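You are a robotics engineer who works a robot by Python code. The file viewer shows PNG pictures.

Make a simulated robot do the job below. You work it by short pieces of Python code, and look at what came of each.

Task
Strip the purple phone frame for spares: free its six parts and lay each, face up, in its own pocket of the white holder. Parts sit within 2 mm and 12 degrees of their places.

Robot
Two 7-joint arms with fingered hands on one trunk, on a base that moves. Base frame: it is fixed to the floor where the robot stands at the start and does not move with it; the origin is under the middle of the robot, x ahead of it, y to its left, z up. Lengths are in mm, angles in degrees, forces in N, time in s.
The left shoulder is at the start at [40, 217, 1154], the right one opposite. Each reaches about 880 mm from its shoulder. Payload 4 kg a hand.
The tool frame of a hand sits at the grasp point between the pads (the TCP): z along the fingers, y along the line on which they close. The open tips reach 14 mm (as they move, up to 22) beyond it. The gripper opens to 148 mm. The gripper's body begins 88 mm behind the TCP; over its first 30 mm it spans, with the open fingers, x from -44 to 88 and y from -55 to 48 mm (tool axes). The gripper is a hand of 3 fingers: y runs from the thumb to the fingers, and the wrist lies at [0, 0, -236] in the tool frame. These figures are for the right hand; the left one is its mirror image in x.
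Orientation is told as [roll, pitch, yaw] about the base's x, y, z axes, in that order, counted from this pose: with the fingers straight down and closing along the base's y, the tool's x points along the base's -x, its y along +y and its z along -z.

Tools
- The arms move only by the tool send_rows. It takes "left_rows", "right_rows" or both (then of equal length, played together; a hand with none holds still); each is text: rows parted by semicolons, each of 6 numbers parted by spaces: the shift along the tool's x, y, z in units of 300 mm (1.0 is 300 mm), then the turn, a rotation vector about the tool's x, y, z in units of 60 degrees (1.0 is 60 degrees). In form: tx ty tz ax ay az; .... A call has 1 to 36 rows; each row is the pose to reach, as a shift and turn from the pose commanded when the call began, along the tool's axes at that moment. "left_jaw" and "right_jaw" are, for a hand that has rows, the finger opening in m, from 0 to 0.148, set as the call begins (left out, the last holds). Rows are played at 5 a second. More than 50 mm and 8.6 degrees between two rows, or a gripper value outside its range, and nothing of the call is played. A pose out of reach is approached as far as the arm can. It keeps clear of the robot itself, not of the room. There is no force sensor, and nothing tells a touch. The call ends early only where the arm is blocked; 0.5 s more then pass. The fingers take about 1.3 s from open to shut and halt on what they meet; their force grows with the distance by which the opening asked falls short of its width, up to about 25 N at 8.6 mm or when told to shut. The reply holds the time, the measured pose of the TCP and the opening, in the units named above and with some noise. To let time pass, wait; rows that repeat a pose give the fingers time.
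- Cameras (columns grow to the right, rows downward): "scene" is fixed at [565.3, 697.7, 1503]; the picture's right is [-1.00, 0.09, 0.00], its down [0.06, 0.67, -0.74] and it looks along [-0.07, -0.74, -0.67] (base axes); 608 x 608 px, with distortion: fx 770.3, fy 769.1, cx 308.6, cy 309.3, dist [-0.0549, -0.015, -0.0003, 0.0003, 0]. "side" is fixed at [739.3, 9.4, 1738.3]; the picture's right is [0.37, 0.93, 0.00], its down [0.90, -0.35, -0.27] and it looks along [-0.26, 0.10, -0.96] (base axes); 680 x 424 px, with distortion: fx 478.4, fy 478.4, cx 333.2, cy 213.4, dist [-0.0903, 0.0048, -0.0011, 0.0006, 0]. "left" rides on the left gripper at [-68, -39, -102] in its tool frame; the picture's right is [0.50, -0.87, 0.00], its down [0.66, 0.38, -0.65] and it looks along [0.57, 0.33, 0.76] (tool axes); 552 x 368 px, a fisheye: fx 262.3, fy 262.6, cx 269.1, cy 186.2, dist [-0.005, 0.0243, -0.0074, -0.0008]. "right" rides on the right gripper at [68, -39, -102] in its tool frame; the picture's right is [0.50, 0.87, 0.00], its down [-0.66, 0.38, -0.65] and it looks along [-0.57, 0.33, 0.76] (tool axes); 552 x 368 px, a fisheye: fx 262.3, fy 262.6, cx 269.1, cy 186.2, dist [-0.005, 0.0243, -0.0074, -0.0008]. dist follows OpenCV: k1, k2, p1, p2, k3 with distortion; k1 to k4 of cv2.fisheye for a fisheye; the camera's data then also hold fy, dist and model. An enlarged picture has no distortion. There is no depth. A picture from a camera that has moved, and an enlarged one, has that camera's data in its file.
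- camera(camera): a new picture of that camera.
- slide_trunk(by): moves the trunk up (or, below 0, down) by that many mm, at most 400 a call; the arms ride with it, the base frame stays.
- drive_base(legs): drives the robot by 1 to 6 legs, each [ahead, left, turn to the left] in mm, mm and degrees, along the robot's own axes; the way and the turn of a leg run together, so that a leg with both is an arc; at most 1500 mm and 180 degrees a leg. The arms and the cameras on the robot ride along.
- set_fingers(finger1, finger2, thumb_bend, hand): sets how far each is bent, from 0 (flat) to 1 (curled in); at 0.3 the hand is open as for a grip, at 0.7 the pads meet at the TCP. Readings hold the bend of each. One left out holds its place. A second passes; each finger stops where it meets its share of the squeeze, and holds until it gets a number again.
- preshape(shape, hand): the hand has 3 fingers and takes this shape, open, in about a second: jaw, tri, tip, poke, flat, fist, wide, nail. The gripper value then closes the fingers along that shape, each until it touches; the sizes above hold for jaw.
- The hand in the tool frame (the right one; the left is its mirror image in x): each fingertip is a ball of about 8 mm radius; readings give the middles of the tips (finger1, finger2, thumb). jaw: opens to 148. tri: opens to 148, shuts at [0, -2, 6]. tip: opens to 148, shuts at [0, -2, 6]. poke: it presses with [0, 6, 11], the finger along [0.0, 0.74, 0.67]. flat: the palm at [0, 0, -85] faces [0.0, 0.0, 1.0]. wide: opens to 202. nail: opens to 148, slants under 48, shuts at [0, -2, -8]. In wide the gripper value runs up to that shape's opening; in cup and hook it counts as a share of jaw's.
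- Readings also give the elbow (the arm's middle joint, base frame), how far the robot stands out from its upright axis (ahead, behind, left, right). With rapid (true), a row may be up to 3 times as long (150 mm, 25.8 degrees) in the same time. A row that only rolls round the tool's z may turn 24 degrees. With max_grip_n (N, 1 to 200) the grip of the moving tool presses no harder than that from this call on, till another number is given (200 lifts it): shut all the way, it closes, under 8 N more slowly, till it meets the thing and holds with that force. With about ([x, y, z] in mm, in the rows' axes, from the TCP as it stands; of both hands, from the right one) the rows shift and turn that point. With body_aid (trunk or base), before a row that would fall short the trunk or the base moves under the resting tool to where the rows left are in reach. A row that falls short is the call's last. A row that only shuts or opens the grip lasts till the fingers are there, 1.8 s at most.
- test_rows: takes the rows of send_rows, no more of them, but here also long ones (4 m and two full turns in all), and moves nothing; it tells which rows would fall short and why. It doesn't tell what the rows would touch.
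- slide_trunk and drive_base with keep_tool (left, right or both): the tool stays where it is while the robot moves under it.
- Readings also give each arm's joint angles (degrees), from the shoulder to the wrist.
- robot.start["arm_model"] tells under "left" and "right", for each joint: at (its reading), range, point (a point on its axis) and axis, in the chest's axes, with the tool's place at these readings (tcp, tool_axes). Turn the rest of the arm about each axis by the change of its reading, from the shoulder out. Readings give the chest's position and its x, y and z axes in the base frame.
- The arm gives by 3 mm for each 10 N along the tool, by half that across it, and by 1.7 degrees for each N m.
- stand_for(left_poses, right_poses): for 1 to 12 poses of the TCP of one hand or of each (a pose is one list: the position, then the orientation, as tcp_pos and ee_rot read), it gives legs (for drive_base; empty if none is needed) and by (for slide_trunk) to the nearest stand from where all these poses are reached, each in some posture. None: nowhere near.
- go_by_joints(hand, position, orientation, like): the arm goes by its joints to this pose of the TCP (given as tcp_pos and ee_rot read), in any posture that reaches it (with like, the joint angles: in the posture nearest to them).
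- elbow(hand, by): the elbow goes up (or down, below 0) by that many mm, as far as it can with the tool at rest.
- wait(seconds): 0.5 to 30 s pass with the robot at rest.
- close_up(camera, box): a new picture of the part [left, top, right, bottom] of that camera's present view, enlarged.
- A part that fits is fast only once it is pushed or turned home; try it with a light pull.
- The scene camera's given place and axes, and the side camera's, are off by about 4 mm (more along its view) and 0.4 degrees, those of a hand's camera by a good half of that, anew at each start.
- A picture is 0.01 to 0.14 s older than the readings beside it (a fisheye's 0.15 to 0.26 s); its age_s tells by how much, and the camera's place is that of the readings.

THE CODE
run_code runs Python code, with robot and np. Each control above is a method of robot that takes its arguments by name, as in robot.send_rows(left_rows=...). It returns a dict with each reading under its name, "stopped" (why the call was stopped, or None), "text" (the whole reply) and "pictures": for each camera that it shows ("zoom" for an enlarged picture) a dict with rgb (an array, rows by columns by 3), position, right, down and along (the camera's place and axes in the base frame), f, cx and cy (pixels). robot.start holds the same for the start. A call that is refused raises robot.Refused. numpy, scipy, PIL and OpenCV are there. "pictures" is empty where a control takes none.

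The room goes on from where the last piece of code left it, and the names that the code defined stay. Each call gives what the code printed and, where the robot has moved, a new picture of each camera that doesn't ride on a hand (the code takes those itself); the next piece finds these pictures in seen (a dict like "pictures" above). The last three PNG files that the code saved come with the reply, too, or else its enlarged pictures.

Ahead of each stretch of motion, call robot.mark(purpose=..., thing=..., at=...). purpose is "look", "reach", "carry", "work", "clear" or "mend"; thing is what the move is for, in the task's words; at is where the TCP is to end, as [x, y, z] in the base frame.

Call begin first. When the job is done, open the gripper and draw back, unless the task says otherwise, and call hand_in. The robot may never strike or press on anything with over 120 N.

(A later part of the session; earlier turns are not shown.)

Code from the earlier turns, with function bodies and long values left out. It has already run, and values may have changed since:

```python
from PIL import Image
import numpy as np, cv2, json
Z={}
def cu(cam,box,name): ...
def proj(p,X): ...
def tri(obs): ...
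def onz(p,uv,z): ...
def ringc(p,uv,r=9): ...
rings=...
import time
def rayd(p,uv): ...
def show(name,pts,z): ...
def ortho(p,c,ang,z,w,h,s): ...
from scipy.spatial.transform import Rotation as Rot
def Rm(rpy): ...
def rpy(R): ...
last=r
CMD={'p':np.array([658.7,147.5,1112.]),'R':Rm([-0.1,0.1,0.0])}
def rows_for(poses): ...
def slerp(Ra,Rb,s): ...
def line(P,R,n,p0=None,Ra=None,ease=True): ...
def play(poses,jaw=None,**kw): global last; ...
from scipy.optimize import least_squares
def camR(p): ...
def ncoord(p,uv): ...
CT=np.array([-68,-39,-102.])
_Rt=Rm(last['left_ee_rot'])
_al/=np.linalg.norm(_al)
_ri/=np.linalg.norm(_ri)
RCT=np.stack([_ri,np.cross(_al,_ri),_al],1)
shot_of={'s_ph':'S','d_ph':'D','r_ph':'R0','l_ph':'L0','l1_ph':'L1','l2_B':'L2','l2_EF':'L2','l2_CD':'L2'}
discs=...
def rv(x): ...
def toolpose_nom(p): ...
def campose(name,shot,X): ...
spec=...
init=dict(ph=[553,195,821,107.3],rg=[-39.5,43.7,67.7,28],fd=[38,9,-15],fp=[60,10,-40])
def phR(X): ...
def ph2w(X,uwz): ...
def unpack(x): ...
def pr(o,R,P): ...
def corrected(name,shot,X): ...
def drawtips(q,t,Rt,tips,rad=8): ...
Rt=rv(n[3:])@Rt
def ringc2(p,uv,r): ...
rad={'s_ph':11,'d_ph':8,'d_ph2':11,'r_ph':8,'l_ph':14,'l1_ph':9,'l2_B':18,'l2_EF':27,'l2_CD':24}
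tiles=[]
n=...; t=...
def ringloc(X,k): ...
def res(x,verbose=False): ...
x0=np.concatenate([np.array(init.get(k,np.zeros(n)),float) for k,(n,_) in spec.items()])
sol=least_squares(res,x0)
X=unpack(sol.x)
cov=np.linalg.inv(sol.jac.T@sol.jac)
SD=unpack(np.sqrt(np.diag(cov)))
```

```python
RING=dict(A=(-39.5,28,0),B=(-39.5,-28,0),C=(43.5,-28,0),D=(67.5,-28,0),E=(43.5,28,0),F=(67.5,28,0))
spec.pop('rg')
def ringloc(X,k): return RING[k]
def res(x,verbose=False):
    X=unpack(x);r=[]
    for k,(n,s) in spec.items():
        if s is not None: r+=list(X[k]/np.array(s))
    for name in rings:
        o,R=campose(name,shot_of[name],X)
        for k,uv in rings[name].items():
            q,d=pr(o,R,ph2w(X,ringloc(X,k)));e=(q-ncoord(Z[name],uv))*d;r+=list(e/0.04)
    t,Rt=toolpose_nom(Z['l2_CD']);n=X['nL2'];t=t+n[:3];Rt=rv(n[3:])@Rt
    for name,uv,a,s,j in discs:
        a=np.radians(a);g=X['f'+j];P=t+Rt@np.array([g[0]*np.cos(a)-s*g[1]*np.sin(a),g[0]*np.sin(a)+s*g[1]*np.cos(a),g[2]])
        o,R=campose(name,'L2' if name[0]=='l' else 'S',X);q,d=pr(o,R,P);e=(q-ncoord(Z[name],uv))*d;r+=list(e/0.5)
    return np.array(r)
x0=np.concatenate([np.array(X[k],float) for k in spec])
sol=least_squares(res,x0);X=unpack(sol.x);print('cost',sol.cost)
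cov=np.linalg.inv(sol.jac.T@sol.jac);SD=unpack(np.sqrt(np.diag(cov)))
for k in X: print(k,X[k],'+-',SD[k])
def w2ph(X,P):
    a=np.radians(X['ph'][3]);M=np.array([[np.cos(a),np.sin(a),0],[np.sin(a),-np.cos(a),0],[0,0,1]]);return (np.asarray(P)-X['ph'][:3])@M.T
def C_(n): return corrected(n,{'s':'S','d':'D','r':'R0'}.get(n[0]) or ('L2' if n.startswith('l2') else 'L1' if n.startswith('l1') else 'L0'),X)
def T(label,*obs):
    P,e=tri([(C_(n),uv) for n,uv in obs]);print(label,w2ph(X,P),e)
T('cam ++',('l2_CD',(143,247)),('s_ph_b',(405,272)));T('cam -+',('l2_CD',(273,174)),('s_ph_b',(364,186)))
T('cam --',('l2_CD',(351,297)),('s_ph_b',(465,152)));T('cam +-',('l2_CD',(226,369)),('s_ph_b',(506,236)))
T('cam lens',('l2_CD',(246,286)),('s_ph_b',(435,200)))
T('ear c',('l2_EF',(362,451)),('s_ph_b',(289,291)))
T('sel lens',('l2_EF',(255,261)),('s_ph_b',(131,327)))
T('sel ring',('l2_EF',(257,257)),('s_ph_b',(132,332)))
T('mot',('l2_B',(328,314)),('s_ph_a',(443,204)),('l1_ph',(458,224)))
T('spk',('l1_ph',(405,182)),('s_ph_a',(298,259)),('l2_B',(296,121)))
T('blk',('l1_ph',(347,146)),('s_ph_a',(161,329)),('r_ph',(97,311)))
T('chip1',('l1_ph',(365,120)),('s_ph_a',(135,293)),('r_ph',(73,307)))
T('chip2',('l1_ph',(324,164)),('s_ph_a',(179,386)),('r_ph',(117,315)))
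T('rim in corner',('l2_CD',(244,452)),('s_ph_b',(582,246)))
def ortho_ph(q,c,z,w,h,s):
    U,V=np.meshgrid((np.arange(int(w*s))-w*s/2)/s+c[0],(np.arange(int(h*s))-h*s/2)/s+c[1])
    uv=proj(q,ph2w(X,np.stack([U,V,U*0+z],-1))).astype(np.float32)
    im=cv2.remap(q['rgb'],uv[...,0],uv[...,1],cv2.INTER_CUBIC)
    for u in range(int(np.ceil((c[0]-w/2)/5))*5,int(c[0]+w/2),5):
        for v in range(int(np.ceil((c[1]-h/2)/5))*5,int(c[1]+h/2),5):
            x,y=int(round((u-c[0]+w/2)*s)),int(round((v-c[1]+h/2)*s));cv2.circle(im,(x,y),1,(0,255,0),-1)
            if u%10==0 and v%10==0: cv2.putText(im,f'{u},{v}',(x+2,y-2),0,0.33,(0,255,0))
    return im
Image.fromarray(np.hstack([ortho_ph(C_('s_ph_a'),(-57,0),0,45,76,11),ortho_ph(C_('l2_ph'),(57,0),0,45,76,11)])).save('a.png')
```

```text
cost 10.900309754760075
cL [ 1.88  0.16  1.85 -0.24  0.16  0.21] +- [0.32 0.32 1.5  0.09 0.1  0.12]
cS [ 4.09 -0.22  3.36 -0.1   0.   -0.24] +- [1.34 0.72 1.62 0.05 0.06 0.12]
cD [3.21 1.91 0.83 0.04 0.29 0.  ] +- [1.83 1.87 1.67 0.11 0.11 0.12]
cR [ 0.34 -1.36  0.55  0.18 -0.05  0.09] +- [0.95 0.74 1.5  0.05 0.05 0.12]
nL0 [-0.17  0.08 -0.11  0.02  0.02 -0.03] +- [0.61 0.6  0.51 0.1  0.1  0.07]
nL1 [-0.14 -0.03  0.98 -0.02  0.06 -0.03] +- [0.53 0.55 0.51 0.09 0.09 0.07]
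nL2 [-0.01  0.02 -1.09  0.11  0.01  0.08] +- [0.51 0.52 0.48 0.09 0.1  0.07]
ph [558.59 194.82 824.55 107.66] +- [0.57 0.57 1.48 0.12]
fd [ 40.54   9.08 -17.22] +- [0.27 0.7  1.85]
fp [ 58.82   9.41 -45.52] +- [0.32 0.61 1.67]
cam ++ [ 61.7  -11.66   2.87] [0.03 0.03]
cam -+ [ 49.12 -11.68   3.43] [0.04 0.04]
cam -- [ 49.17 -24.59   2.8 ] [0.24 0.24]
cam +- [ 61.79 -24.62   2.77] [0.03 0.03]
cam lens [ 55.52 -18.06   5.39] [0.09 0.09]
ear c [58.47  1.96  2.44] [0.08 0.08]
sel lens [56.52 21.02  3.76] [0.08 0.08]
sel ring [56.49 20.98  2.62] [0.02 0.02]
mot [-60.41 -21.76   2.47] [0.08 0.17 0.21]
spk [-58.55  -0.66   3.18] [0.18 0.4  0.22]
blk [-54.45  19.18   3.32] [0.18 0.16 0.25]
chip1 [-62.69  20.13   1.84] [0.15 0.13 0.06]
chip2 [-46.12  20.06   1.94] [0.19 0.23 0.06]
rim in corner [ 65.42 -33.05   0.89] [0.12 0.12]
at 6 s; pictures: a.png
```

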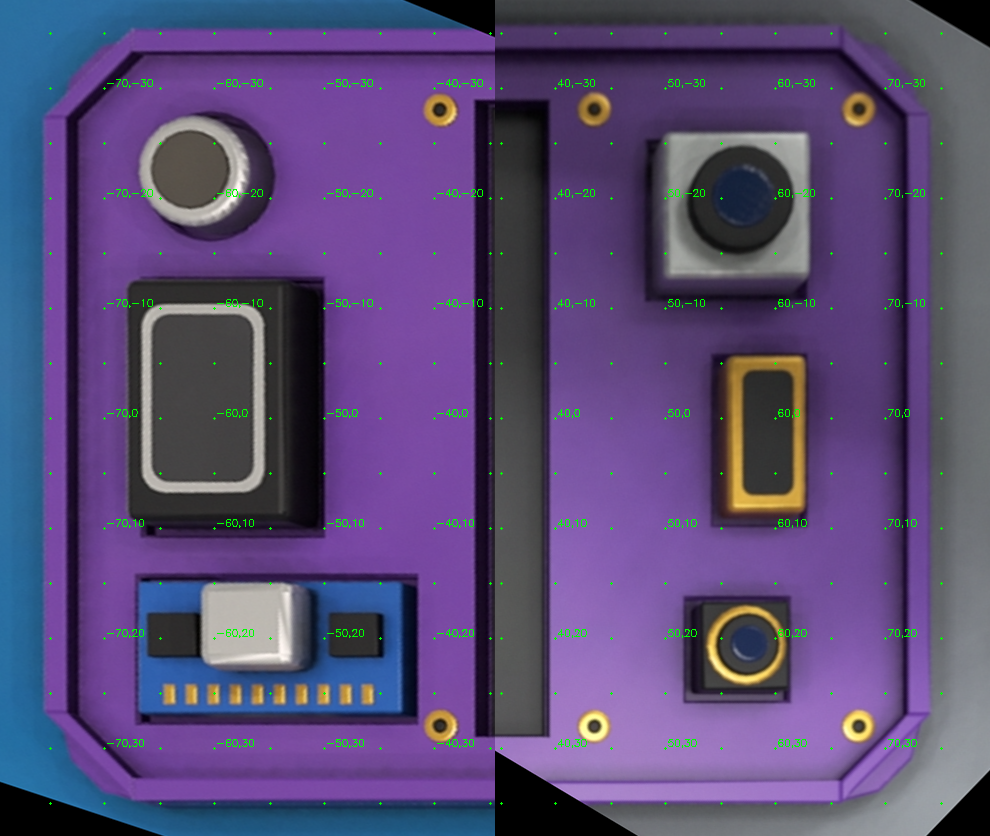

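```python
def snap(name,a,b,n=6,rng=6):
    # strongest colour edge across the segment a-b
    im=cv2.GaussianBlur(Z[name]['rgb'].astype(np.float32),(0,0),0.8);a=np.array(a,float);b=np.array(b,float)
    t=(b-a)/np.linalg.norm(b-a);nn=np.array([-t[1],t[0]]);out=[]
    s=np.arange(-rng,rng+.01,0.25)
    for k in np.linspace(0,1,n):
        P=(a+(b-a)*k)+s[:,None]*nn
        v=cv2.remap(im,P[None,:,0].astype(np.float32),P[None,:,1].astype(np.float32),cv2.INTER_CUBIC)[0]
        g=np.linalg.norm(v[4:]-v[:-4],axis=1);out.append(P[2+np.argmax(g)])
    return np.array(out)
sil=[('l2_tips',150,(100,139),(160,157)),('l2_tips',150,(85,273),(150,283)),('l2_tipb',270,(290,145),(160,180)),('l2_tipb',270,(345,415),(200,448)),
     ('l2_tips',30,(217,365),(219,410)),('l2_tips',30,(323,365),(322,410)),
     ('s2_tipa',30,(285,255),(185,261)),('s2_tipa',30,(305,436),(205,443)),('s2_f1',150,(335,230),(405,185)),('s2_f1',150,(430,422),(505,363))]
SIL=[(n,a,snap(n,p,q)) for n,a,p,q in sil]
spec['rv']=(1,None);X['rv']=np.array([10.]);spec['tp']=(2,[0.3,0.3]);X['tp']=np.zeros(2)
res0=res
def res(x,verbose=False):
    X=unpack(x);r=list(res0(x))
    t,Rt=toolpose_nom(Z['l2_CD']);n=X['nL2'];t=t+n[:3];Rt=rv(n[3:])@Rt
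    for name,a,pts in SIL:
        a=np.radians(a);er=np.array([np.cos(a),np.sin(a),0]);ez=np.array([0,0,1.])
        A=t+Rt@(er*X['fd'][0]+ez*X['fd'][2]);B=t+Rt@(er*(20.3+X['tp'][0])+ez*(-7.9+X['tp'][1]))
        o,R=campose(name,'L2' if name[0]=='l' else 'S',X);e=[]
        for uv in pts:
            d=R@np.r_[ncoord(Z[name],uv),1];c=np.cross(d,B-A);c/=np.linalg.norm(c);e.append(abs((A-o)@c)-X['rv'][0])
        r+=list(np.array(e)/0.7)
        if verbose: print(name,np.degrees(a).round(),np.array(e))
    return np.array(r)
sol=least_squares(res,np.concatenate([X[k] for k in spec]));X=unpack(sol.x);print('cost',sol.cost);res(sol.x,True)
cov=np.linalg.inv(sol.jac.T@sol.jac);SD=unpack(np.sqrt(np.diag(cov)))
for k in X: print(k,X[k],'+-',SD[k])
t,Rt=toolpose_nom(Z['l2_CD']);n=X['nL2'];t=t+n[:3];Rt=rv(n[3:])@Rt
print('tool',t,rpy(Rt),'in phone',w2ph(X,t))
tips=[[20.3*np.cos(a),20.3*np.sin(a),-7.9] for a in np.radians([150,30,270])]
Image.fromarray(drawtips(C_('l2_tips'),t,Rt,tips)).save('a.png')
Image.fromarray(drawtips(C_('s2_tipa'),t,Rt,tips)).save('b.png')
```

```text
cost 22.21151681395164
l2_tips 150.0 [ 0.04 -0.06 -0.16 -0.22 -0.32 -0.43]
l2_tips 150.0 [-0.15  0.83  0.04  0.17  0.31  0.37]
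l2_tipb 270.0 [0.56 0.55 0.44 0.34 0.25 0.15]
l2_tipb 270.0 [-0.9  -0.75 -0.62 -0.48 -0.33 -0.19]
l2_tips 30.0 [0.17 0.15 0.13 0.16 0.14 0.02]
l2_tips 30.0 [-0.23 -0.23 -0.23 -0.22 -0.27 -0.37]
s2_tipa 30.0 [-0.06  0.03  0.23  0.26  0.37  0.49]
s2_tipa 30.0 [ 0.13  0.03 -0.09  0.31 -0.34 -0.44]
s2_f1 150.0 [-0.15 -0.05 -0.02 -0.21 -0.06 -0.09]
s2_f1 150.0 [ 0.37  0.3   0.21  0.15  0.03 -0.06]
cL [ 2.25 -0.25  0.91 -0.22  0.11  0.34] +- [0.27 0.26 0.46 0.09 0.09 0.11]
cS [ 5.2  -0.33  3.83 -0.12  0.02 -0.35] +- [1.28 0.69 0.95 0.05 0.06 0.11]
cD [ 2.93  1.38  1.62  0.04  0.3  -0.1 ] +- [1.82 1.86 1.09 0.11 0.11 0.11]
cR [-0.24 -1.35  1.33  0.18 -0.05 -0.01] +- [0.91 0.69 0.75 0.05 0.05 0.11]
nL0 [-0.14  0.2  -0.19  0.03  0.02 -0.01] +- [0.61 0.6  0.5  0.1  0.1  0.07]
nL1 [-0.17 -0.17  0.97 -0.01  0.09 -0.  ] +- [0.53 0.55 0.5  0.09 0.09 0.07]
nL2 [ 0.01  0.07 -1.13  0.17 -0.04  0.09] +- [0.51 0.52 0.47 0.09 0.1  0.07]
ph [558.51 194.53 825.36 107.55] +- [0.55 0.53 0.63 0.11]
fd [ 40.3    7.54 -15.72] +- [0.26 0.46 0.85]
fp [ 58.66   9.06 -45.95] +- [0.3  0.59 0.86]
rv [10.28] +- [0.09]
tp [0.01 0.03] +- [0.3  0.29]
tool [518.71 238.57 879.95] [ 0.12  0.   16.88] in phone [ 53.98 -24.67  54.6 ]
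at 6 s; pictures: a.png, b.png
```

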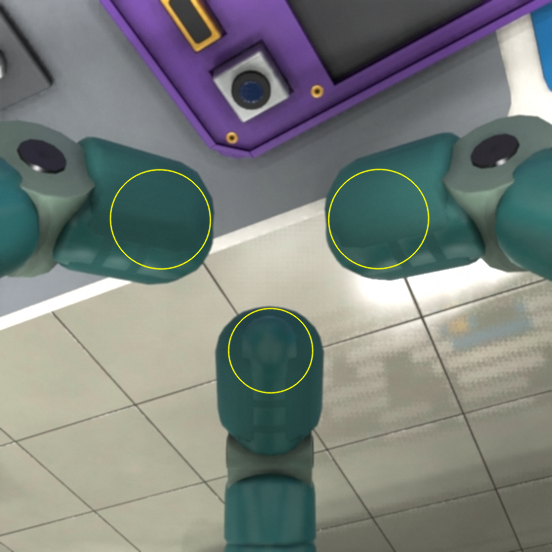

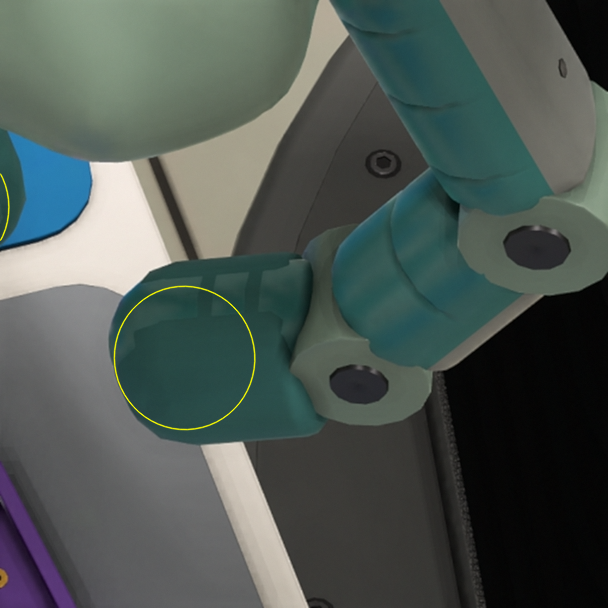

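```python
XC={k:np.array(v) for k,v in X.items()}
OFF=t-CMD['p']   # true minus commanded
print(OFF)
def tool_from_pic(p):
    return toolpose_nom(p)
def cam_from_tool(t,Rt):
    c=XC['cL'];return t+Rt@(CT+c[:3]),Rt@rv(c[3:])@RCT
def with_pose(p,t,Rt):
    o,R=cam_from_tool(t,Rt);q=dict(p);q['position']=o;q['right'],q['down'],q['along']=R.T;return q
def fish(p,P):
    d=np.atleast_2d(P)-p['position'];c=np.stack([d@p['right'],d@p['down'],d@p['along']],1)
    r=np.hypot(c[:,0],c[:,1]);th=np.arctan2(r,c[:,2]);k=p['dist'];td=th*(1+k[0]*th**2+k[1]*th**4+k[2]*th**6+k[3]*th**8)
    return np.stack([p['cx']+p['f']*td*c[:,0]/r,p['cy']+p['fy']*td*c[:,1]/r],1)
def zoom_at(full,q,P,half=35):
    u,v=fish(q,P)[0]
    if not(4<u<548 and 4<v<364): return None
    u=min(max(u,half),552-half);v=min(max(v,half),368-half)
    return robot.close_up(camera='left',box=[int(u-half),int(v-half),int(u+half),int(v+half)])['pictures']['zoom']
def locate_phone(tag,keys='ABCDEF',guess=None,save=True):
    full=robot.camera(camera='left')['pictures']['left'];Z[tag]=full
    t0,R0_=toolpose_nom(full)
    tg=t0 if guess is None else guess
    q=with_pose(full,tg,R0_);obs=[];tiles=[]
    for k in keys:
        P=ph2w(XC,RING[k]);z=zoom_at(full,q,P)
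        if z is None: continue
        zq=with_pose(z,tg,R0_);uv=proj(zq,P);dep=(P-zq['position'])@zq['along'];sc=z['f']/dep
        im=z['rgb'].astype(np.float32);s=(im[...,0]+im[...,1])/2-im[...,2];m=((s>35)&(im[...,0]>im[...,1])).astype(np.uint8)
        n,lab,st,ce=cv2.connectedComponentsWithStats(m);best=None
        for i in range(1,n):
            d=np.linalg.norm(ce[i]-uv)/sc
            if d<4.5 and 1.8*sc<max(st[i,2],st[i,3])<5*sc and min(st[i,2],st[i,3])>1.2*sc and (best is None or d<best[0]): best=(d,ce[i],max(st[i,2],st[i,3]))
        if best is None: continue
        r_=int(best[2]*0.72);c=ringc2(z,best[1],r_);c=ringc2(z,c,r_);obs.append((k,P,ncoord(z,c)))
        M=np.array([[50/r_,0,50-c[0]*50/r_],[0,50/r_,50-c[1]*50/r_]]);tl=cv2.warpAffine(z['rgb'],M,(100,100));cv2.drawMarker(tl,(50,50),(0,255,0),0,8);cv2.putText(tl,k,(0,12),0,0.5,(255,255,255));tiles.append(tl)
    def f(n):
        o,R=cam_from_tool(t0+n[:3],rv(n[3:])@R0_);r=list(n[:3]/1.5)+list(n[3:]/0.15)
        for k,P,nc in obs:
            a,d=pr(o,R,P);r+=list((a-nc)*d/0.04)
        return np.array(r)
    s=least_squares(f,np.zeros(6));t=t0+s.x[:3];Rt=rv(s.x[3:])@R0_
    sd=np.sqrt(np.diag(np.linalg.inv(s.jac.T@s.jac)))
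    print(tag,'rings',[o[0] for o in obs],'res',(s.fun[6:]*0.04).round(2),'noise',s.x,'sd',sd[:3],'\n tool',t,rpy(Rt),'in phone',w2ph(XC,t),'true-cmd',t-CMD['p'])
    im=cv2.resize(full['rgb'],(1104,736),interpolation=cv2.INTER_LANCZOS4)
    for i,tl in enumerate(tiles): im[636:736,i*100:i*100+100]=tl
    if save: Image.fromarray(im).save(tag+'.png')
    return t,Rt
tgt=ph2w(XC,[54,-18,12])
robot.mark(purpose='reach',thing='camera module',at=list(map(float,ph2w(XC,[54,-18,0]))))
r=play(line(tgt-OFF,Rm([0,0,77.6]),10))
t3,R3=locate_phone('l3')
cu('left',[195,115,345,255],'l3_tips')
cu('scene',[265,455,365,545],'s3')
```

```text
[-2.29 -2.43 -0.05]
t 8.7 stopped None cmd [527.35 243.03 837.4 ] [ 0.   0.  77.6] meas [526.2, 241.9, 838.6] [0.1, 0.0, 77.7] open 22.3 
 tips [[-17.6, 8.8, -8.1], [17.2, 10.9, -7.4], [0.7, -20.7, -8.2]] bend [0.69, 0.69, 0.57] j [78.4, 76.7, -92.1, 121.6, -128.5, 95.8, 4.5] chest [163.7, -148.3, 1153.7]
l3 rings ['B', 'C', 'E', 'F'] res [-0.02  0.02 -0.02 -0.02  0.03  0.01  0.01 -0.  ] noise [-1.58  0.07  1.68 -0.06 -0.15 -1.08] sd [0.04 0.05 0.12] 
 tool [525.09 240.75 840.41] [-0.02  0.14 76.56] in phone [ 54.14 -17.93  15.06] true-cmd [-2.27 -2.27  3.01]
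l3_tips (552, 552, 3) {'position': array([579.6, 298.9, 940.5]), 'right': array([ 0.74, -0.67, -0.  ]), 'down': array([-0.51, -0.56,  0.66]), 'along': array([-0.44, -0.49, -0.75]), 'f': 914.8, 'cx': 272.2, 'cy': 280.5, 'age_s': 0.238}
s3 (608, 608, 3) {'position': array([ 565.3,  697.7, 1503. ]), 'right': array([-1.  ,  0.09,  0.  ]), 'down': array([ 0.06,  0.67, -0.74]), 'along': array([-0.07, -0.74, -0.67]), 'f': 4657.9, 'cx': 265.1, 'cy': -856.1, 'age_s': 0.088}
at 9 s; pictures: scene, side, l3.png, l3_tips.png, s3.png
```

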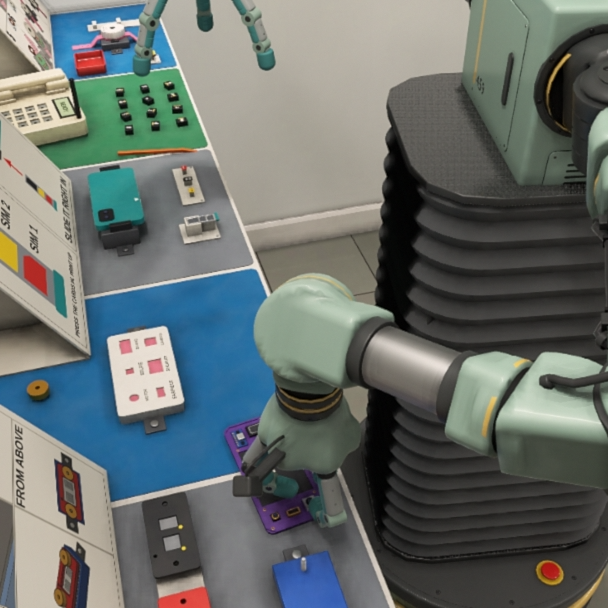

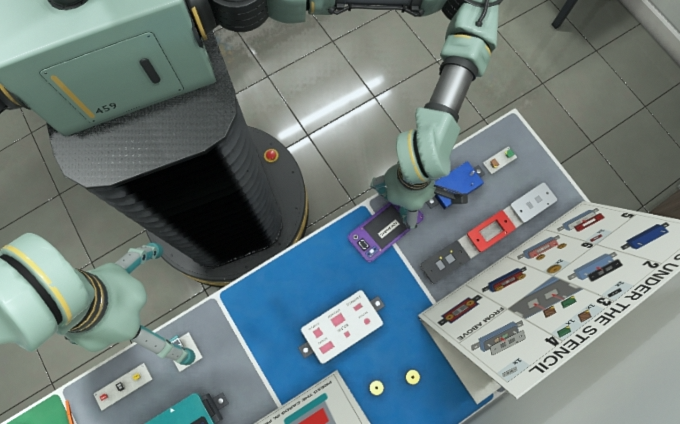

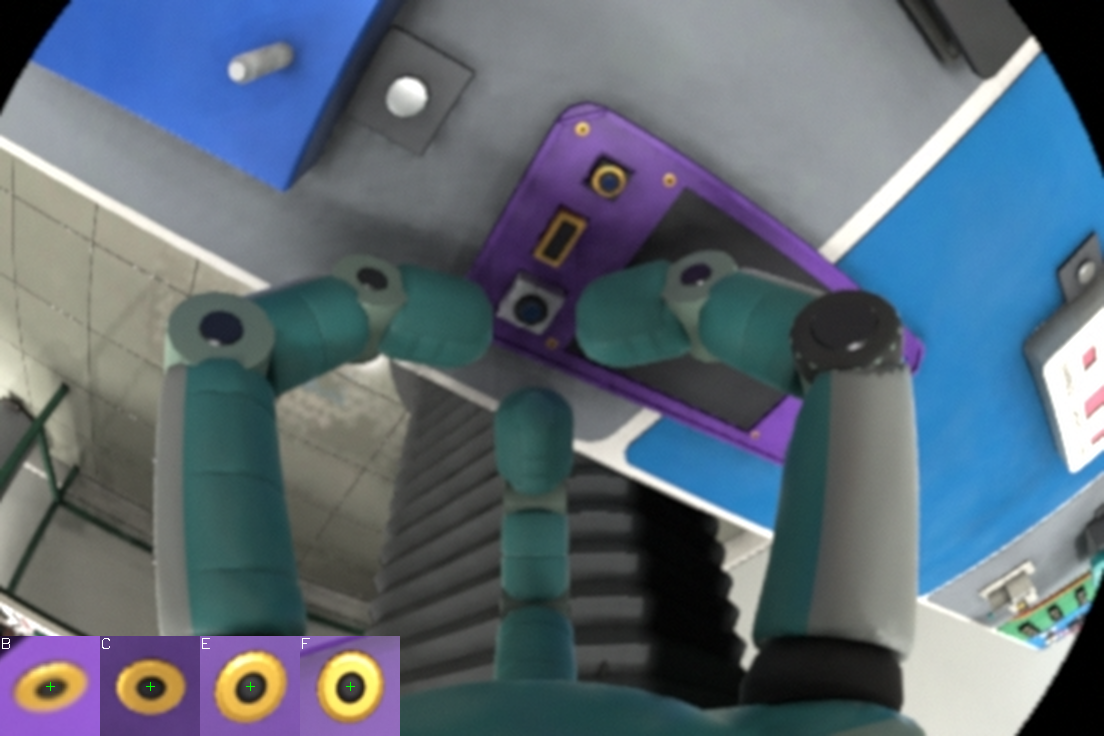

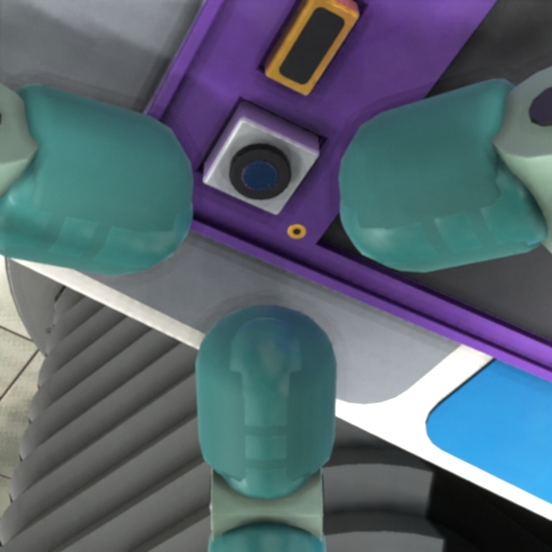

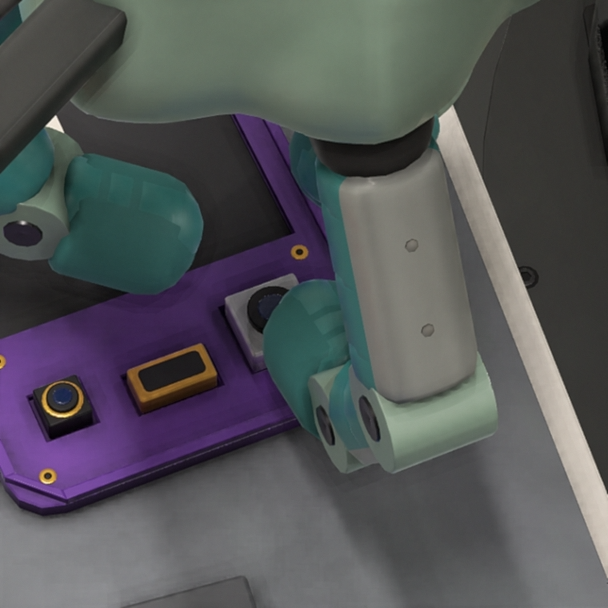

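```python
time.sleep(0.6)
t3,R3=locate_phone('l3',save=False)
print(Z['l3']['position'],Z['l3']['age_s'],toolpose_nom(Z['l3'])[0],rpy(toolpose_nom(Z['l3'])[1]))
time.sleep(0.6)
t3,R3=locate_phone('l3',save=False)
cu('left',[195,115,345,255],'l3_tips')
```

```text
l3 rings ['B', 'C', 'E', 'F'] res [-0.02  0.02 -0.02 -0.02  0.03  0.01  0.01 -0.  ] noise [-1.58  0.07  1.69 -0.06 -0.15 -1.08] sd [0.04 0.05 0.12] 
 tool [525.09 240.75 840.41] [-0.02  0.14 76.56] in phone [ 54.14 -17.93  15.06] true-cmd [-2.26 -2.27  3.01]
[579.6 298.9 940.5] 0.238 [526.66 240.68 838.73] [ 0.14  0.11 77.64]
l3 rings ['B', 'C', 'E', 'F'] res [-0.02  0.02 -0.02 -0.02  0.03  0.01  0.01 -0.  ] noise [-1.58  0.07  1.68 -0.06 -0.15 -1.08] sd [0.04 0.05 0.12] 
 tool [525.09 240.75 840.41] [-0.02  0.14 76.56] in phone [ 54.14 -17.93  15.06] true-cmd [-2.27 -2.28  3.01]
l3_tips (552, 552, 3) {'position': array([579.6, 298.9, 940.5]), 'right': array([ 0.74, -0.67, -0.  ]), 'down': array([-0.51, -0.56,  0.66]), 'along': array([-0.44, -0.49, -0.75]), 'f': 914.8, 'cx': 272.2, 'cy': 280.5, 'age_s': 0.238}
at 9 s; pictures: l3_tips.png
```

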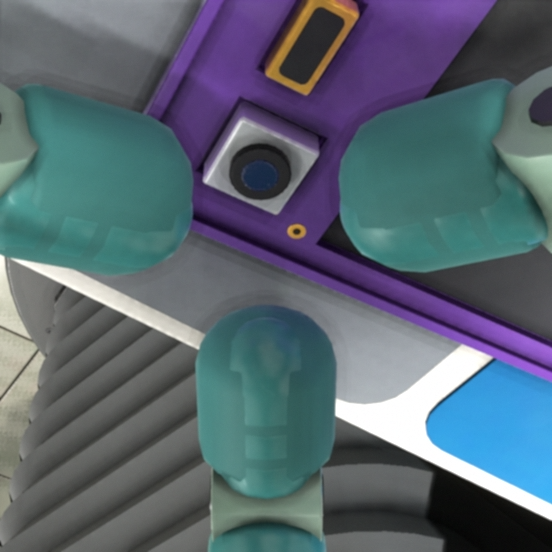

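```python
r=robot.wait(seconds=0.5);print(r['left_tcp_pos'],r['left_ee_rot'],r['left_fingertips'],r['left_opening'],r['left_joint angles'])
t3,R3=locate_phone('l3',save=False)
print(Z['l3']['position'],Z['l3']['age_s'],toolpose_nom(Z['l3'])[0],rpy(toolpose_nom(Z['l3'])[1]))
cu('left',[195,115,345,255],'l3_tips')
```

```text
[526.1, 241.8, 838.5] [0.0, 0.0, 77.6] [[-17.6, 8.8, -8.1], [17.2, 10.9, -7.4], [0.7, -20.7, -8.2]] 22.3 [78.4, 76.7, -92.1, 121.6, -128.6, 95.8, 4.5]
l3 rings ['B', 'C', 'E', 'F'] res [ 0.01 -0.   -0.01 -0.01  0.01 -0.   -0.    0.01] noise [-1.19  0.24  0.71  0.02 -0.05  0.07] sd [0.03 0.05 0.12] 
 tool [525.33 240.74 839.39] [ 0.07  0.06 77.61] in phone [ 54.06 -17.7   14.04] true-cmd [-2.02 -2.29  1.99]
[579.5 298.6 940.5] 0.248 [526.52 240.5  838.69] [ 0.11  0.09 77.54]
l3_tips (552, 552, 3) {'position': array([579.5, 298.6, 940.5]), 'right': array([ 0.74, -0.67, -0.  ]), 'down': array([-0.51, -0.56,  0.66]), 'along': array([-0.44, -0.48, -0.76]), 'f': 914.8, 'cx': 272.2, 'cy': 280.5, 'age_s': 0.248}
at 9 s; pictures: scene, side, l3_tips.png
```

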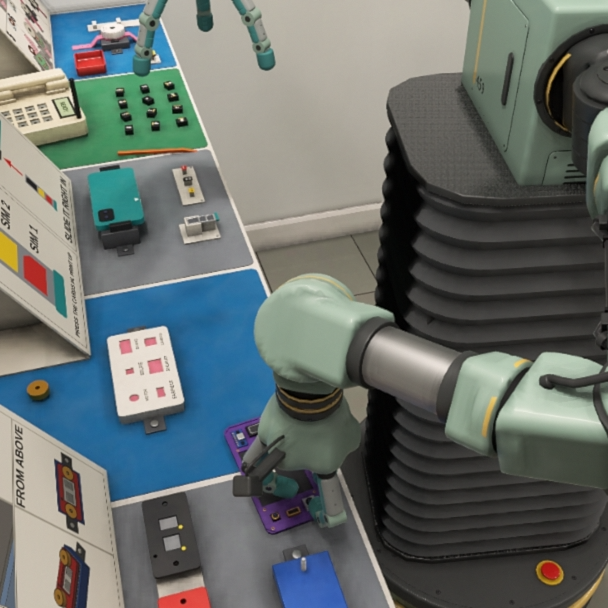

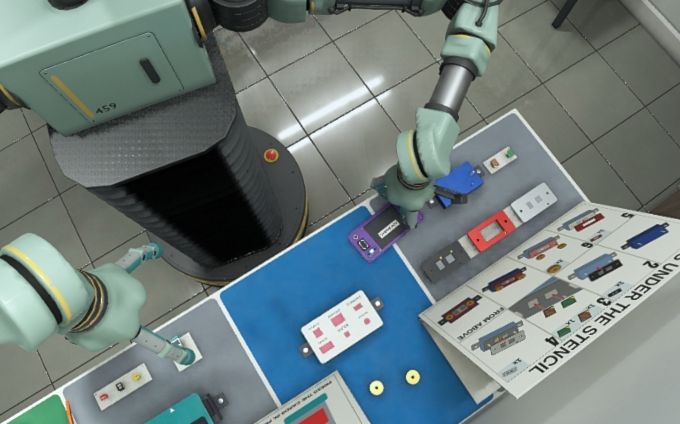

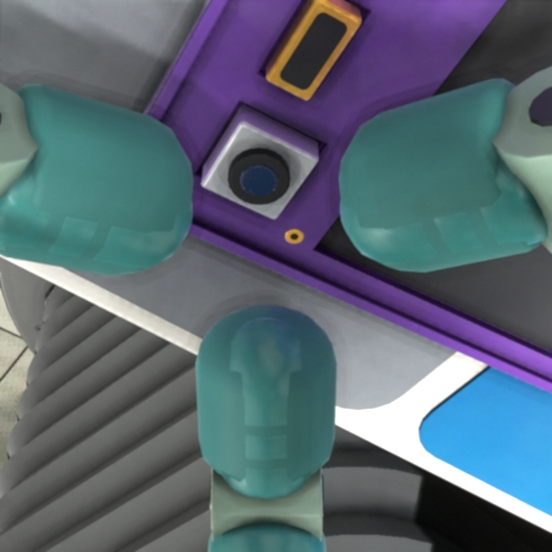

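```python
OFF=t3-CMD['p']
def goph(uwz,n,psi=None,**kw):
    R=CMD['R'] if psi is None else Rm([0,0,psi])
    return play(line(ph2w(XC,uwz)-OFF,R,n),**kw)
r=goph([54,-18,2.5],4)
t4,R4=locate_phone('l4',save=False)
cu('left',[195,115,345,255],'l4_tips')
cu('scene',[265,455,365,545],'s4')
```

```text
t 10.4 stopped None cmd [527.08 242.88 825.86] [ 0.   0.  77.6] meas [524.8, 241.9, 827.6] [0.1, 0.0, 77.6] open 22.3 
 tips [[-17.6, 8.8, -8.1], [17.2, 10.9, -7.4], [0.7, -20.7, -8.2]] bend [0.69, 0.69, 0.57] j [76.8, 76.4, -92.5, 121.1, -129.1, 93.9, 5.3] chest [163.8, -148.3, 1153.7]
l4 rings ['B', 'C', 'E', 'F'] res [ 0.    0.   -0.    0.   -0.01 -0.01  0.01  0.01] noise [-1.15 -1.06  2.18 -0.1   0.03  0.09] sd [0.03 0.06 0.11] 
 tool [524.83 241.1  829.63] [ 0.11  0.01 77.59] in phone [ 54.55 -18.07   4.27] true-cmd [-2.26 -1.78  3.76]
l4_tips (552, 552, 3) {'position': array([578.9, 299.9, 929.5]), 'right': array([ 0.74, -0.67, -0.  ]), 'down': array([-0.51, -0.56,  0.65]), 'along': array([-0.44, -0.48, -0.76]), 'f': 914.8, 'cx': 272.2, 'cy': 280.5, 'age_s': 0.224}
s4 (608, 608, 3) {'position': array([ 565.3,  697.7, 1503. ]), 'right': array([-1.  ,  0.09,  0.  ]), 'down': array([ 0.06,  0.67, -0.74]), 'along': array([-0.07, -0.74, -0.67]), 'f': 4657.9, 'cx': 265.1, 'cy': -856.1, 'age_s': 0.107}
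at 10 s; pictures: scene, side, l4_tips.png, s4.png
```

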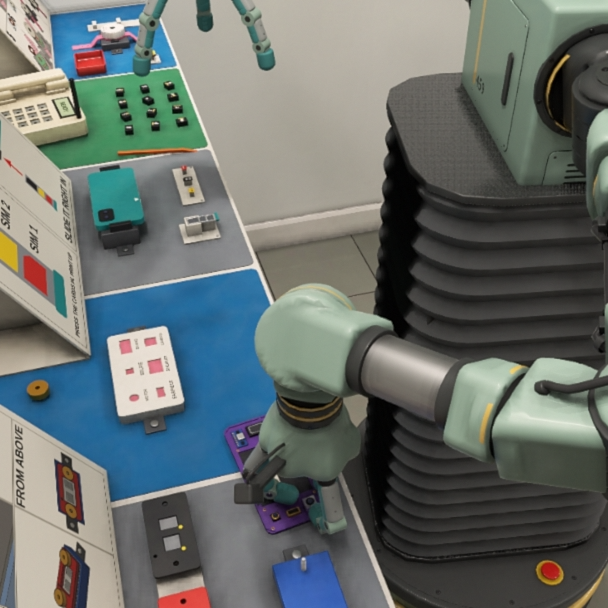

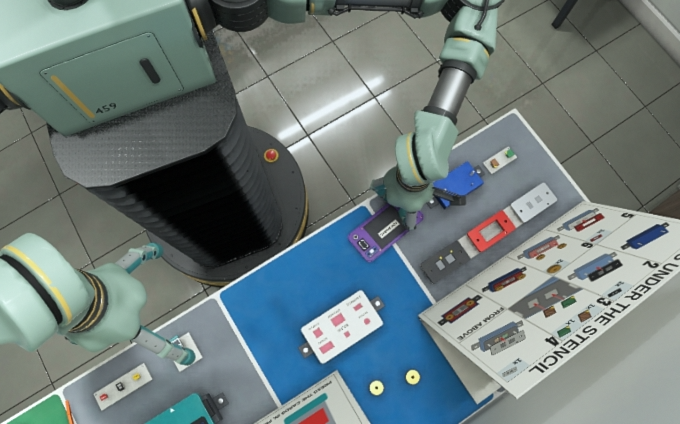

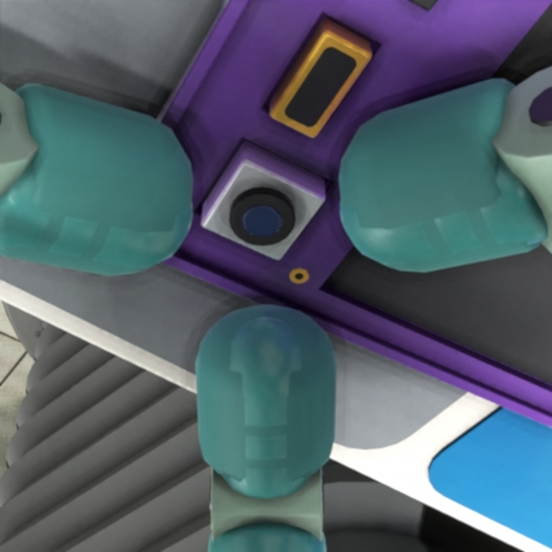

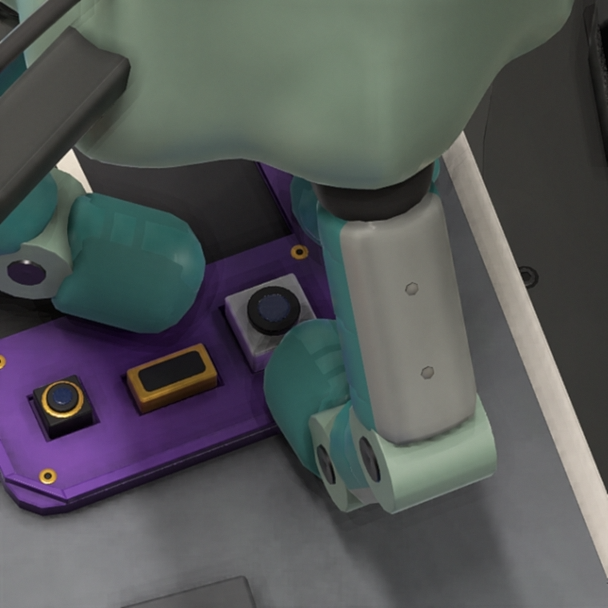

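```python
P=CMD['p']+[0,0,-2.0]
r=play([(P,CMD['R'])]*3)
t4,R4=locate_phone('l5',save=False)
cu('left',[195,115,345,255],'l5_tips')
cu('scene',[265,455,365,545],'s5')
```

```text
t 11.0 stopped None cmd [527.08 242.88 823.86] [ 0.   0.  77.6] meas [525.7, 239.7, 826.5] [0.0, 0.0, 77.6] open 22.3 
 tips [[-17.6, 8.8, -8.1], [17.2, 10.9, -7.4], [0.7, -20.7, -8.2]] bend [0.69, 0.69, 0.57] j [76.5, 76.4, -92.5, 121.0, -129.2, 93.6, 5.5] chest [163.8, -148.3, 1153.7]
l5 rings ['B', 'C', 'E', 'F'] res [ 0.01 -0.01 -0.02  0.   -0.    0.    0.01  0.01] noise [-1.75 -0.49  0.98  0.08 -0.01  0.13] sd [0.03 0.06 0.11] 
 tool [524.82 241.14 826.77] [-0.02  0.01 77.58] in phone [ 54.59 -18.06   1.41] true-cmd [-2.26 -1.74  2.9 ]
l5_tips (552, 552, 3) {'position': array([579.4, 299.7, 927.7]), 'right': array([ 0.74, -0.67,  0.  ]), 'down': array([-0.51, -0.56,  0.65]), 'along': array([-0.44, -0.48, -0.76]), 'f': 914.8, 'cx': 272.2, 'cy': 280.5, 'age_s': 0.241}
s5 (608, 608, 3) {'position': array([ 565.3,  697.7, 1503. ]), 'right': array([-1.  ,  0.09,  0.  ]), 'down': array([ 0.06,  0.67, -0.74]), 'along': array([-0.07, -0.74, -0.67]), 'f': 4657.9, 'cx': 265.1, 'cy': -856.1, 'age_s': 0.092}
at 11 s; pictures: scene, side, l5_tips.png, s5.png
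```

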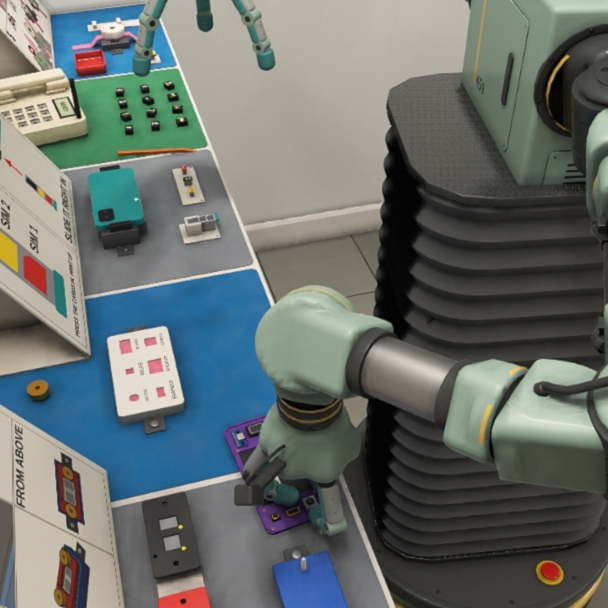

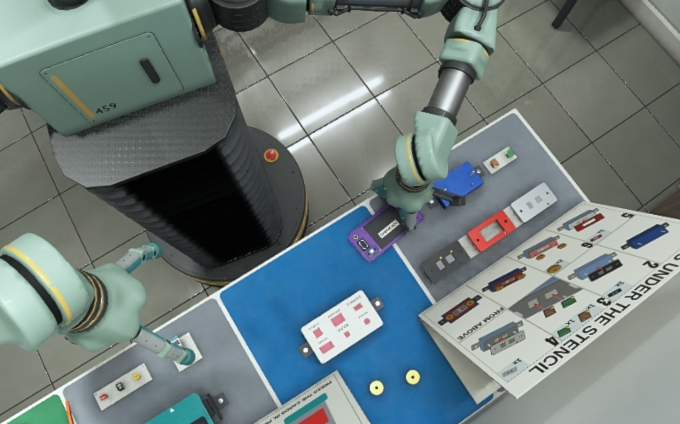

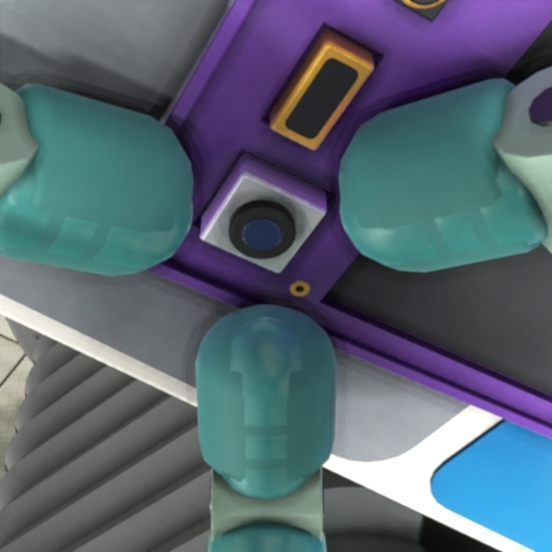

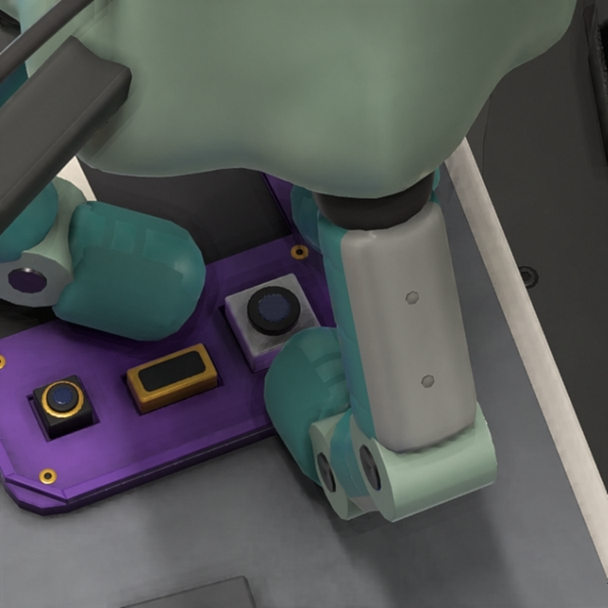

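```python
def fingershift(a,b):
    out={}
    for k,(x0,y0,x1,y1) in dict(f1=(0,90,150,265),th=(400,90,552,262),f2=(205,330,330,540)).items():
        A=cv2.cvtColor(a['rgb'],cv2.COLOR_RGB2GRAY).astype(np.float32)[y0:y1,x0:x1];B=cv2.cvtColor(b['rgb'],cv2.COLOR_RGB2GRAY).astype(np.float32)[y0:y1,x0:x1]
        hp=lambda I:cv2.GaussianBlur(I,(0,0),1)-cv2.GaussianBlur(I,(0,0),5)
        out[k]=np.round(cv2.phaseCorrelate(hp(A),hp(B))[0],2)
    return out
print(fingershift(Z['l3_tips'],Z['l5_tips']))
d=ph2w(XC,[54,-18,0])-ph2w(XC,[54.59,-18.06,0])
r=play([(CMD['p']+d,CMD['R'])]*4,jaw=13,max_grip_n=5)
t4,R4=locate_phone('l6',save=False)
cu('left',[195,115,345,255],'l6_tips')
cu('scene',[265,455,365,545],'s6')
```

```text
{'f1': array([-0.29,  0.64]), 'th': array([-0.01,  0.01]), 'f2': array([1.19, 0.42])}
t 13.0 stopped None cmd [527.32 242.33 823.86] [ 0.   0.  77.6] meas [525.8, 240.9, 825.5] [0.0, 0.0, 77.6] open 13.1 
 tips [[-12.2, 7.2, -9.0], [13.4, 7.1, -7.7], [0.0, -14.6, -8.8]] bend [0.72, 0.72, 0.6] j [76.5, 76.1, -92.5, 120.9, -129.2, 93.6, 5.7] chest [163.7, -148.5, 1153.7]
l6 rings ['A', 'B', 'E', 'F'] res [-0.01  0.02  0.02 -0.01  0.01 -0.02 -0.01  0.  ] noise [-1.71  0.23  0.78 -0.1  -0.01  0.09] sd [0.03 0.08 0.2 ] 
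 tool [525.5  239.81 825.82] [ 0.01  0.1  77.57] in phone [ 53.12 -17.81   0.46] true-cmd [-1.82 -2.52  1.95]
l6_tips (552, 552, 3) {'position': array([580.1, 297.5, 927. ]), 'right': array([ 0.74, -0.67, -0.  ]), 'down': array([-0.51, -0.56,  0.65]), 'along': array([-0.44, -0.48, -0.76]), 'f': 914.8, 'cx': 272.2, 'cy': 280.5, 'age_s': 0.244}
s6 (608, 608, 3) {'position': array([ 565.3,  697.7, 1503. ]), 'right': array([-1.  ,  0.09,  0.  ]), 'down': array([ 0.06,  0.67, -0.74]), 'along': array([-0.07, -0.74, -0.67]), 'f': 4657.9, 'cx': 265.1, 'cy': -856.1, 'age_s': 0.095}
at 13 s; pictures: scene, side, l6_tips.png, s6.png
```

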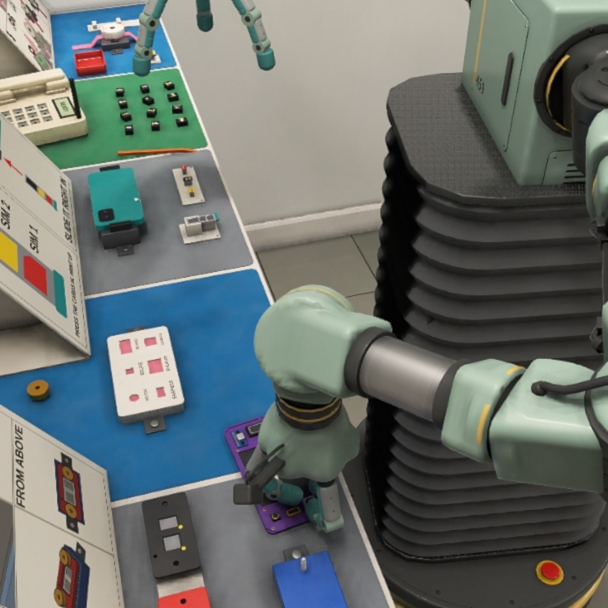

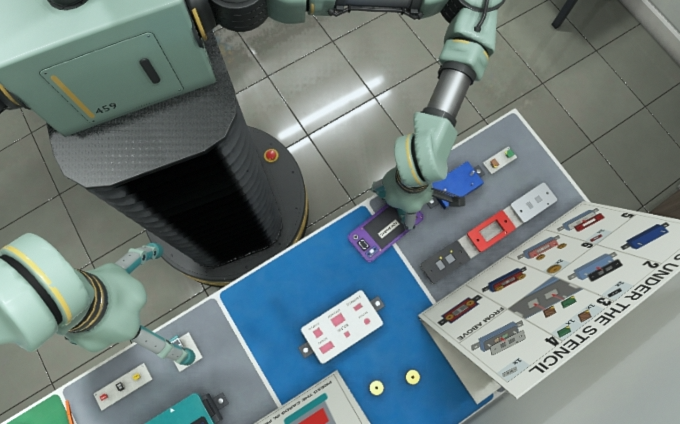

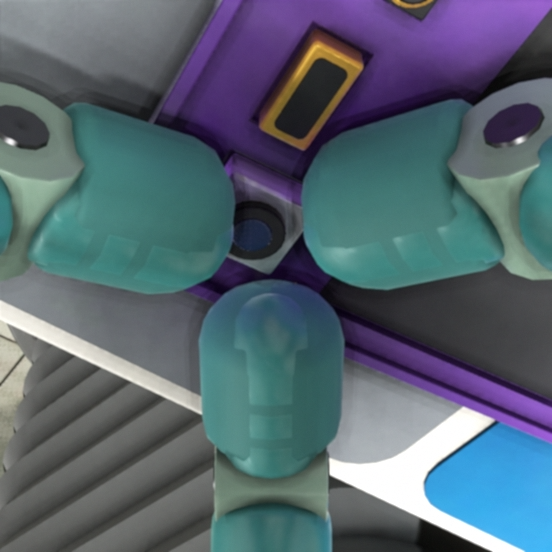

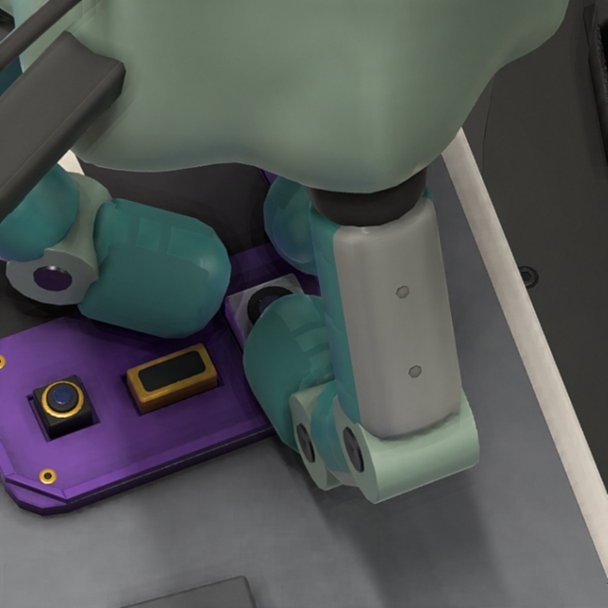

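```python
d=ph2w(XC,[53.9,-18,-1.5])-ph2w(XC,[53.12,-17.81,0])
r=play([(CMD['p']+d,CMD['R'])]*3)
t4,R4=locate_phone('l7',save=False)
cu('left',[195,115,345,255],'l7_tips')
r=play([(CMD['p'],CMD['R'])]*1,jaw=0,max_grip_n=5)
t4,R4=locate_phone('l8',save=False)
cu('left',[195,115,345,255],'l8_tips')
cu('scene',[265,455,365,545],'s8')
```

```text
t 13.7 stopped None cmd [526.9  243.02 822.36] [ 0.   0.  77.6] meas [526.2, 240.3, 825.2] [0.0, 0.0, 77.6] open 12.4 
 tips [[-12.3, 5.7, -8.8], [13.4, 7.1, -7.7], [0.0, -14.6, -8.8]] bend [0.72, 0.72, 0.6] j [76.5, 76.3, -92.5, 121.0, -129.2, 93.5, 5.6] chest [163.6, -148.7, 1153.7]
l7 rings ['A', 'B', 'E', 'F'] res [-0.02  0.01  0.02 -0.    0.01 -0.01 -0.02 -0.  ] noise [-0.81 -0.34  0.43 -0.07  0.04  0.09] sd [0.03 0.08 0.2 ] 
 tool [525.38 240.33 826.08] [-0.04  0.06 77.57] in phone [ 53.66 -17.77   0.72] true-cmd [-1.52 -2.69  3.71]
l7_tips (552, 552, 3) {'position': array([578.9, 298.6, 927.7]), 'right': array([ 0.74, -0.67,  0.  ]), 'down': array([-0.51, -0.56,  0.65]), 'along': array([-0.44, -0.48, -0.76]), 'f': 914.8, 'cx': 272.2, 'cy': 280.5, 'age_s': 0.246}
t 14.7 stopped None cmd [526.9  243.02 822.36] [ 0.   0.  77.6] meas [526.4, 240.4, 825.5] [-0.1, 0.0, 77.6] open 8.4 
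 tips [[-9.6, 6.5, -6.8], [11.6, 6.6, -7.9], [0.6, -12.7, -6.8]] bend [0.73, 0.72, 0.61] j [76.5, 76.3, -92.5, 121.0, -129.2, 93.5, 5.5] chest [163.7, -148.7, 1153.7]
l8 rings ['A', 'B', 'E', 'F'] res [-0.1   0.1   0.13 -0.04  0.04  0.03 -0.07 -0.08] noise [-1.24 -0.68 -0.21 -0.41  0.03  0.22] sd [0.03 0.08 0.2 ] 
 tool [525.22 240.21 825.74] [-0.16  0.43 77.71] in phone [ 53.59 -17.96   0.38] true-cmd [-1.68 -2.8   3.38]
l8_tips (552, 552, 3) {'position': array([579.1, 298.9, 928. ]), 'right': array([ 0.74, -0.67,  0.  ]), 'down': array([-0.51, -0.56,  0.65]), 'along': array([-0.44, -0.48, -0.76]), 'f': 914.8, 'cx': 272.2, 'cy': 280.5, 'age_s': 0.247}
s8 (608, 608, 3) {'position': array([ 565.3,  697.7, 1503. ]), 'right': array([-1.  ,  0.09,  0.  ]), 'down': array([ 0.06,  0.67, -0.74]), 'along': array([-0.07, -0.74, -0.67]), 'f': 4657.9, 'cx': 265.1, 'cy': -856.1, 'age_s': 0.097}
at 15 s; pictures: scene, side, l7_tips.png, l8_tips.png, s8.png
```

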